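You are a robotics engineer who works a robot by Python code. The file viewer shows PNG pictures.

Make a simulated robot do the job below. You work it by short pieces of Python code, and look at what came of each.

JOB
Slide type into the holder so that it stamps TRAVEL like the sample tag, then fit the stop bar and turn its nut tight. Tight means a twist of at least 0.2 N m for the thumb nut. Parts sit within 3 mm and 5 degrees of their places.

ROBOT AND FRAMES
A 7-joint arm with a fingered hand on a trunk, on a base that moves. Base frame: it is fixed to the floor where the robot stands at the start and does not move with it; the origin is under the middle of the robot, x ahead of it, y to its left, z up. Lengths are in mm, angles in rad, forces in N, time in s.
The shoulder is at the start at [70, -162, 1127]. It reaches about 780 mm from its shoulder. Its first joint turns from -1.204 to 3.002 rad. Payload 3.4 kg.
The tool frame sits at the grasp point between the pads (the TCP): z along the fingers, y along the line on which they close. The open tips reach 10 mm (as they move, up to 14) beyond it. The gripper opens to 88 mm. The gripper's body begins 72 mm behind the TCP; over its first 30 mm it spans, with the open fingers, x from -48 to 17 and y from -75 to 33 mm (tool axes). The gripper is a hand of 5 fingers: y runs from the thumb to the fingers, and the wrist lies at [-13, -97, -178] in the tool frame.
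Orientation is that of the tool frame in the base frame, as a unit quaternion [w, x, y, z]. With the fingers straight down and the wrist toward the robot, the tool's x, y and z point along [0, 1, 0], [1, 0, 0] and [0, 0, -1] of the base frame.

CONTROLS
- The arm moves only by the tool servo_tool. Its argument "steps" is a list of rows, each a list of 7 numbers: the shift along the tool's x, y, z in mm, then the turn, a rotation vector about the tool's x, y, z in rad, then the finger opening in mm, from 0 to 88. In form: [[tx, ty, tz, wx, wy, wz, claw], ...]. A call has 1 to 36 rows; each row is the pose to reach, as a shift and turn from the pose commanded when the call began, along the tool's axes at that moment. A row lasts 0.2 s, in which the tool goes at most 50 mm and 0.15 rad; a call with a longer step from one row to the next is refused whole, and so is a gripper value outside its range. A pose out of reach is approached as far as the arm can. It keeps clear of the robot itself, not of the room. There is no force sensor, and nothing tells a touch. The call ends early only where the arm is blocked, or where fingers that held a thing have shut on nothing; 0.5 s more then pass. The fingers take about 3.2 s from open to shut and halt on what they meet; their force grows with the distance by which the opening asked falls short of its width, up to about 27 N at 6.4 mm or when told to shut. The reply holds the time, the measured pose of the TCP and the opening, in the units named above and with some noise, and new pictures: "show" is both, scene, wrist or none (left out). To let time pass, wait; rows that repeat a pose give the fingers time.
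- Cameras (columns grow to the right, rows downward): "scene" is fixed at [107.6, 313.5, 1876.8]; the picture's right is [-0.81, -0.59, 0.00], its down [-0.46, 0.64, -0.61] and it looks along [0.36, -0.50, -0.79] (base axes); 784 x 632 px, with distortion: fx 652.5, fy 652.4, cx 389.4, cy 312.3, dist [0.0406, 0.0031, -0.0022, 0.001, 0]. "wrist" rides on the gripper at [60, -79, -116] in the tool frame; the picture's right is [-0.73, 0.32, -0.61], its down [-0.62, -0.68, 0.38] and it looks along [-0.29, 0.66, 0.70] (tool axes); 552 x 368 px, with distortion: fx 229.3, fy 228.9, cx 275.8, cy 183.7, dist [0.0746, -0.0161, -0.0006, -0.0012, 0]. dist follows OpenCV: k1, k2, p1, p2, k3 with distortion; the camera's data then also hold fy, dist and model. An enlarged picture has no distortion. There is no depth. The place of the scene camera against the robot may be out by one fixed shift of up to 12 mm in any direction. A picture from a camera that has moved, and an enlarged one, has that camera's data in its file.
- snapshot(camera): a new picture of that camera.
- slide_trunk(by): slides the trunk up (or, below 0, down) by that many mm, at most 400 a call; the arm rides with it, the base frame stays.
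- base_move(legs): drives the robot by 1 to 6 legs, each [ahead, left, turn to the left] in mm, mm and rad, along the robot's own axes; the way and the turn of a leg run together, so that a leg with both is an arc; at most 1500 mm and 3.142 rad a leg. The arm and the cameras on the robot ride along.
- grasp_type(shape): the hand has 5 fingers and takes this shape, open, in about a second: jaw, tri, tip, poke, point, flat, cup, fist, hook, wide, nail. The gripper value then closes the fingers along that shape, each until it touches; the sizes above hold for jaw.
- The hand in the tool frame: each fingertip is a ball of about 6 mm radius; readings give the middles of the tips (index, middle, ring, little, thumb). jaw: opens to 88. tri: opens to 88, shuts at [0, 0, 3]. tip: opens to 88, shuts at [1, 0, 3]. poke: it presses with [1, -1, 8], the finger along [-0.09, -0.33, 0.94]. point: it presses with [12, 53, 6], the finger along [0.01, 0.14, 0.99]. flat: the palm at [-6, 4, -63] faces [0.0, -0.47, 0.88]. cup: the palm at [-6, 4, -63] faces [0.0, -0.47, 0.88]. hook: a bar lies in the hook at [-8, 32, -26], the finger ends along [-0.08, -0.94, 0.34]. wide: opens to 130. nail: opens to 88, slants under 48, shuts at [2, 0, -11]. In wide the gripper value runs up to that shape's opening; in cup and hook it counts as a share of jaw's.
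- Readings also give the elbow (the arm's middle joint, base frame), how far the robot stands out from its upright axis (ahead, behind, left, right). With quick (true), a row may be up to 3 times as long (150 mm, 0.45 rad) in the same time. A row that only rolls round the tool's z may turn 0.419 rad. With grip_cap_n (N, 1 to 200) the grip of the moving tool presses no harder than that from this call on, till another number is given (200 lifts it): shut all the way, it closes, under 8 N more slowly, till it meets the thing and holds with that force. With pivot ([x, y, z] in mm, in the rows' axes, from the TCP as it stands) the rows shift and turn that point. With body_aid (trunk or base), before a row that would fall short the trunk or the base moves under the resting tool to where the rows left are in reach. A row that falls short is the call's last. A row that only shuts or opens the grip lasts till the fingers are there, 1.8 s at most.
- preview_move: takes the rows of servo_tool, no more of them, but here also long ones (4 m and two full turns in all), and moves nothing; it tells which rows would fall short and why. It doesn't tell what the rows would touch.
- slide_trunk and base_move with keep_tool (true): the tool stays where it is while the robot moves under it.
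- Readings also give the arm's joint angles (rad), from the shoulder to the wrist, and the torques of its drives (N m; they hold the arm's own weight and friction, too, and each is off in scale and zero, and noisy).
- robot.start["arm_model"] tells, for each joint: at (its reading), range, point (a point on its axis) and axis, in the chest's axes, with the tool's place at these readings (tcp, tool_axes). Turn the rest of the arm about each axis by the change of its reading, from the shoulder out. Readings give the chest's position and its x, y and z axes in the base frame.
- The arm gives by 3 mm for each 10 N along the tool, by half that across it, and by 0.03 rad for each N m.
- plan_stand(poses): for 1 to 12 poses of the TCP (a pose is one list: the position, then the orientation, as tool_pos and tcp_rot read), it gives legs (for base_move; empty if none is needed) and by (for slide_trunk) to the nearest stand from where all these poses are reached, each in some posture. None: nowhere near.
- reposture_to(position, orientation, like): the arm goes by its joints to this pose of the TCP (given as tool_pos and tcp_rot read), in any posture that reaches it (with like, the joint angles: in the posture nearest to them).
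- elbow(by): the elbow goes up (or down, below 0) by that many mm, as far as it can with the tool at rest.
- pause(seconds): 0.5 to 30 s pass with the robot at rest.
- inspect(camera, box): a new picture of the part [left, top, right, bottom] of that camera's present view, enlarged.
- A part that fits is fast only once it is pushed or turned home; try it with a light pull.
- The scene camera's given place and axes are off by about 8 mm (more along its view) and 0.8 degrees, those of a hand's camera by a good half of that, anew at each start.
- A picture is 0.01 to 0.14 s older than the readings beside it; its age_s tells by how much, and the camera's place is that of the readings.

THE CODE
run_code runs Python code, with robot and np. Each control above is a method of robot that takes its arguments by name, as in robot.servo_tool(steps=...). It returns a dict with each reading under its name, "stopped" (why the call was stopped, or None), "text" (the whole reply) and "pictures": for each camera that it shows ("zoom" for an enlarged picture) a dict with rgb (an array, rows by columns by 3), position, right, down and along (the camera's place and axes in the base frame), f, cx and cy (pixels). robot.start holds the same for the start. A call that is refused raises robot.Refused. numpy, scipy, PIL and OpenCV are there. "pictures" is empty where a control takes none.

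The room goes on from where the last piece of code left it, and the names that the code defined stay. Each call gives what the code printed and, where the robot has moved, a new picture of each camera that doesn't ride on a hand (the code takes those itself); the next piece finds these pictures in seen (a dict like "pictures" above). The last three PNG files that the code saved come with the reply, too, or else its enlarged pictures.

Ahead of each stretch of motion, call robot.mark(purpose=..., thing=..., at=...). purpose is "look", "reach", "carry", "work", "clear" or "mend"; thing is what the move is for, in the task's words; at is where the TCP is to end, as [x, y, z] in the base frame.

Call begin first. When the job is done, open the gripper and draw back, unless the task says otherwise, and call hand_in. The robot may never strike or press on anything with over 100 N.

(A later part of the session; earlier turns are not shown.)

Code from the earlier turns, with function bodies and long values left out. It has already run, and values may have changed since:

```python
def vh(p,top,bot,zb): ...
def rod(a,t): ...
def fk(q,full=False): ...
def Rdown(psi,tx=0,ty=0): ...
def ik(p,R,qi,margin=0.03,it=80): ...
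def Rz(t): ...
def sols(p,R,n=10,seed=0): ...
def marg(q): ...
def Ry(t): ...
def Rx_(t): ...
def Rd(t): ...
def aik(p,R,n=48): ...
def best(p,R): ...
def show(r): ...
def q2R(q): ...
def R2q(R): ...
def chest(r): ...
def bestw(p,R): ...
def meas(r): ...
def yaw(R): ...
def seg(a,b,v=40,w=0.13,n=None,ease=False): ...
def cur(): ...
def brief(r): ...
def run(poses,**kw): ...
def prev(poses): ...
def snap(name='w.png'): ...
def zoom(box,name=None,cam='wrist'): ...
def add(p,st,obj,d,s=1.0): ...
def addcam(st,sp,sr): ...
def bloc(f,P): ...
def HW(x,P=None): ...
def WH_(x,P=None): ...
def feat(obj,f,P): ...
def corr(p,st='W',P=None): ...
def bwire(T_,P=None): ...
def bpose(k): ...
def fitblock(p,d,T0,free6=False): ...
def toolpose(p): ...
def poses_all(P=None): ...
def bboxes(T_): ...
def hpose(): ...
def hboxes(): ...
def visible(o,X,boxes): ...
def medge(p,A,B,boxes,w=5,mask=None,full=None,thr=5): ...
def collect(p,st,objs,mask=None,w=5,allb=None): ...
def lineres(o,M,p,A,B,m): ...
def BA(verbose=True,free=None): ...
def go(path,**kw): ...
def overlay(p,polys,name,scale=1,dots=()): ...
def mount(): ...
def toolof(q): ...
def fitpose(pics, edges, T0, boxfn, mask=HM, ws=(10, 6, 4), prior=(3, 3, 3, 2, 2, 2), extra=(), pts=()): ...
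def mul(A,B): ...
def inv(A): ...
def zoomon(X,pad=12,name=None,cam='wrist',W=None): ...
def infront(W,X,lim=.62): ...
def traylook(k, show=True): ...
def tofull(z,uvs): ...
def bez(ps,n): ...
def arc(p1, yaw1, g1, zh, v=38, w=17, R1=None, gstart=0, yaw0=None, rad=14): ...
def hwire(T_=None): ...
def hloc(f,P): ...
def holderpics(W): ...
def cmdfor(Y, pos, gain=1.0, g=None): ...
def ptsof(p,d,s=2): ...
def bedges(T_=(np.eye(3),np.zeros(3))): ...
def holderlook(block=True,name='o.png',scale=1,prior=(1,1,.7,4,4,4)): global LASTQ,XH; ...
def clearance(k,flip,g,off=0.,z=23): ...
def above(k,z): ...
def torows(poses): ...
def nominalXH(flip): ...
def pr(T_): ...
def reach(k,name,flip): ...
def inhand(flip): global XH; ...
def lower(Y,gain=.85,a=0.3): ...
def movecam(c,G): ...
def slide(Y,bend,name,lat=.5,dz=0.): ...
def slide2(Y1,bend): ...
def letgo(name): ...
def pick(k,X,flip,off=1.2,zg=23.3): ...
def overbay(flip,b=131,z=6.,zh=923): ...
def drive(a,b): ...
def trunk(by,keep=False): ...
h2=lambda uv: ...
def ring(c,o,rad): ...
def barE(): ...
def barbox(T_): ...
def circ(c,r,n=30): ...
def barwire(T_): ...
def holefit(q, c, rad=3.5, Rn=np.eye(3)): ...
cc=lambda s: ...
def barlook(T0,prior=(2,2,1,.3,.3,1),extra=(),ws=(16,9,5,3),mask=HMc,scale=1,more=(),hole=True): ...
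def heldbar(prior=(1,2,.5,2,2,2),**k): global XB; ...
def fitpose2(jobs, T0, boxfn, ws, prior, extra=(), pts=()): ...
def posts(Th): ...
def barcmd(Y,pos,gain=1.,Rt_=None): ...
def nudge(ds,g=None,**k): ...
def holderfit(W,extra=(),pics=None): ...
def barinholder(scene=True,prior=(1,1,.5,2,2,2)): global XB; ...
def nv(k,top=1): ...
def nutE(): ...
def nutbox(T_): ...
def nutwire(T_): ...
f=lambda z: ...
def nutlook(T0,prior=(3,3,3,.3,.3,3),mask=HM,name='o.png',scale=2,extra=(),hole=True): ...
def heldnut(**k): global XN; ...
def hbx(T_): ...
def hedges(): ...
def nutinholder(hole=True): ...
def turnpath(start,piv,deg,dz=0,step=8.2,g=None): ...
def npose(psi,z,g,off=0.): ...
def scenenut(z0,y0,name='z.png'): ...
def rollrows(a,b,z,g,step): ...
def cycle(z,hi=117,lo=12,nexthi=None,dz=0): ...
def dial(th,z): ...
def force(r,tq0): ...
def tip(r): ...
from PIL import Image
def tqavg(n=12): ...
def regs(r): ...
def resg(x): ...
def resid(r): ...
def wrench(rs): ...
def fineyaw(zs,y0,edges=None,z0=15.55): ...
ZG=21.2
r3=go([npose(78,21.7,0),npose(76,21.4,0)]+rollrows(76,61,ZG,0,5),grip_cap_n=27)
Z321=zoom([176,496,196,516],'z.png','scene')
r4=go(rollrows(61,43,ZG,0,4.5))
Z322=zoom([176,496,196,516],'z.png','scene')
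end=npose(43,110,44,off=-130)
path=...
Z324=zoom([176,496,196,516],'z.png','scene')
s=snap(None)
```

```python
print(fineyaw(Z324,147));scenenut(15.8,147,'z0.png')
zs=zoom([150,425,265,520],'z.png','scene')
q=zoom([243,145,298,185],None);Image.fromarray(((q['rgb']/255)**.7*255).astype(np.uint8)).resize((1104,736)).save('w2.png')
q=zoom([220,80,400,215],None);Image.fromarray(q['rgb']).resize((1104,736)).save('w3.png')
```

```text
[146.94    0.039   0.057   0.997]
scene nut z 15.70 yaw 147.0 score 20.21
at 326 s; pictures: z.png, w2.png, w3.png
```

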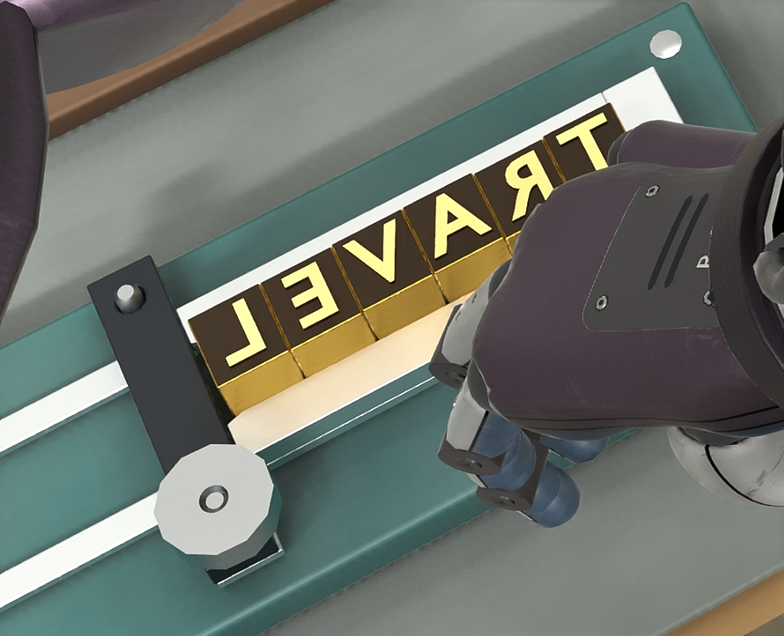

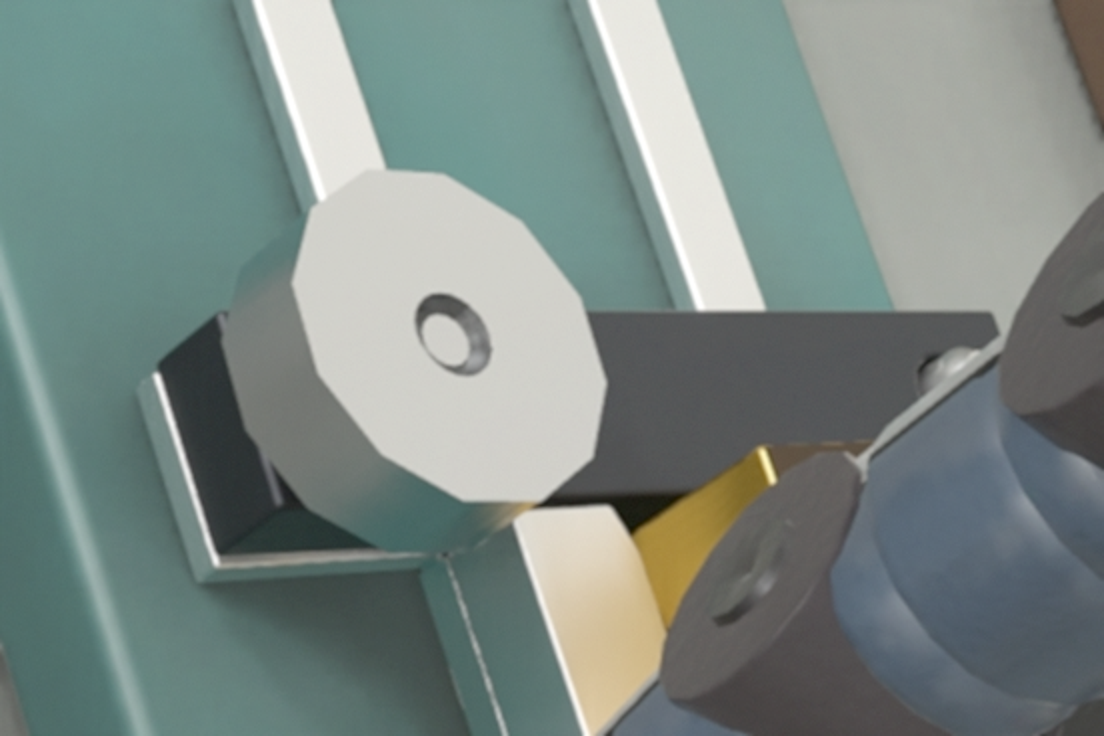

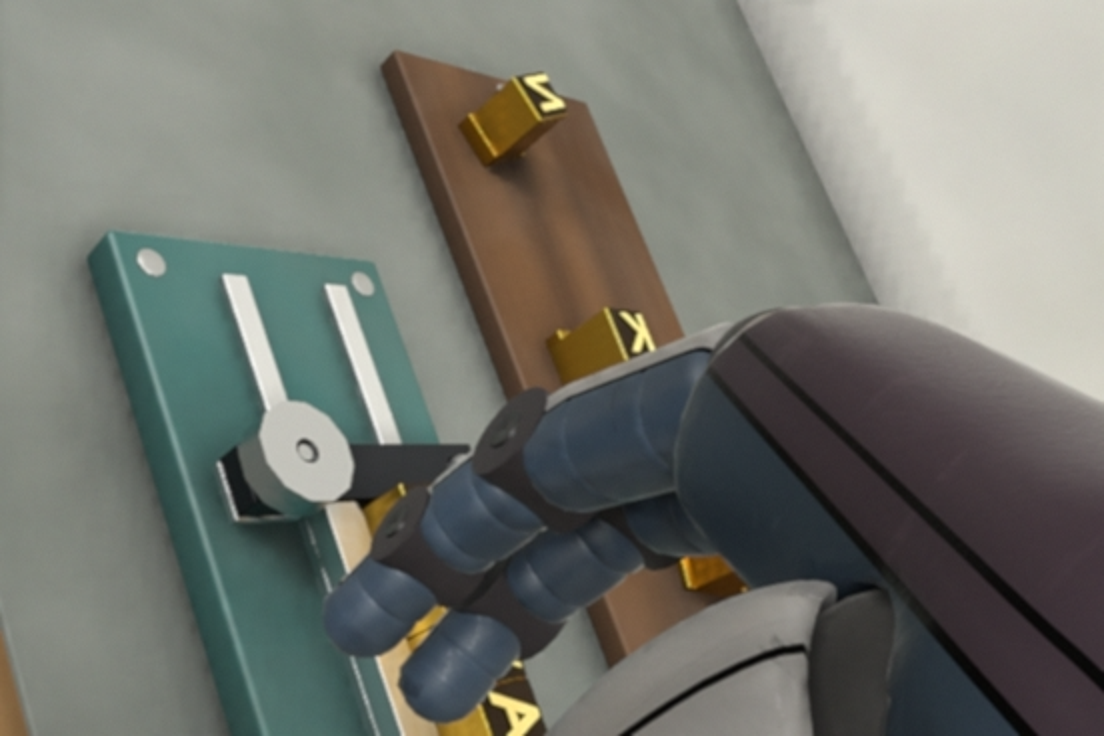

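```python
robot.pause(seconds=2)
print(fineyaw(zoom([176,496,196,516],None,'scene'),147))
```

```text
[146.94    0.039   0.057   0.997]
at 328 s; pictures: scene, 859_zoom.png
```

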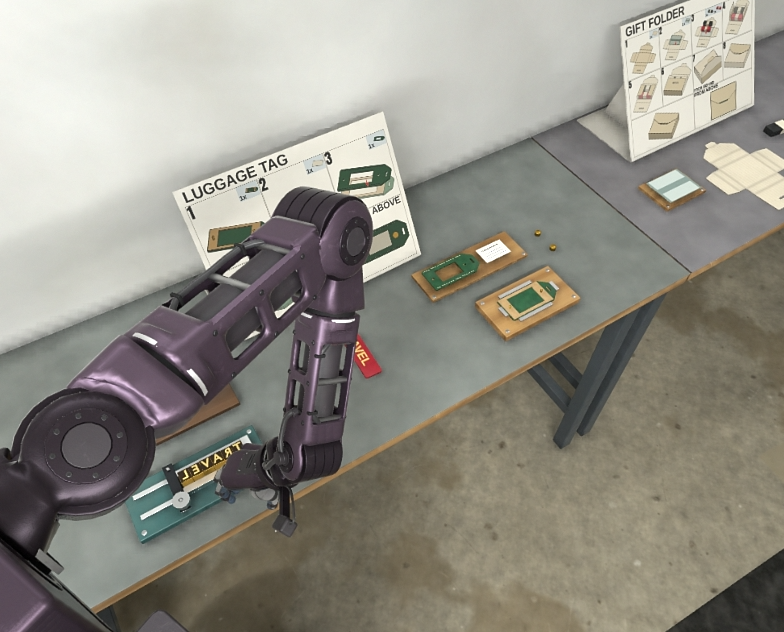

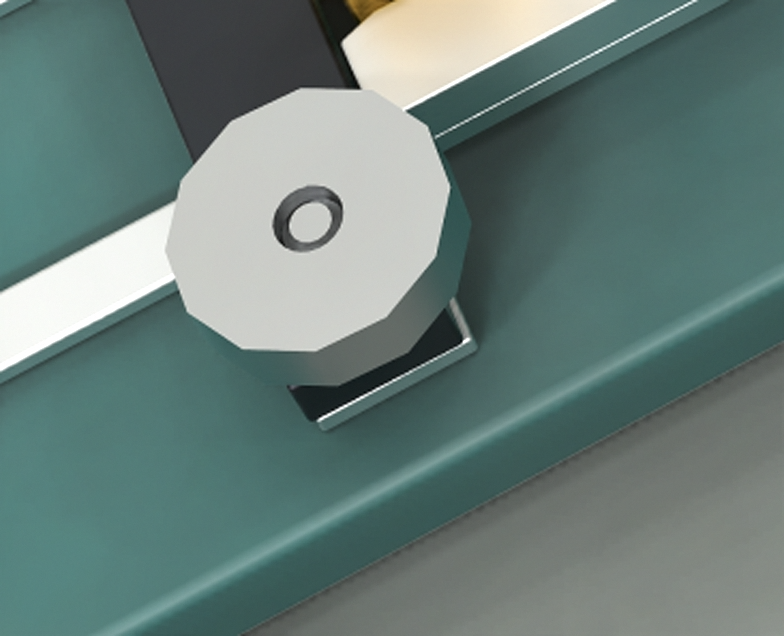

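Request:
hand_in()

```text
Handed in.
```

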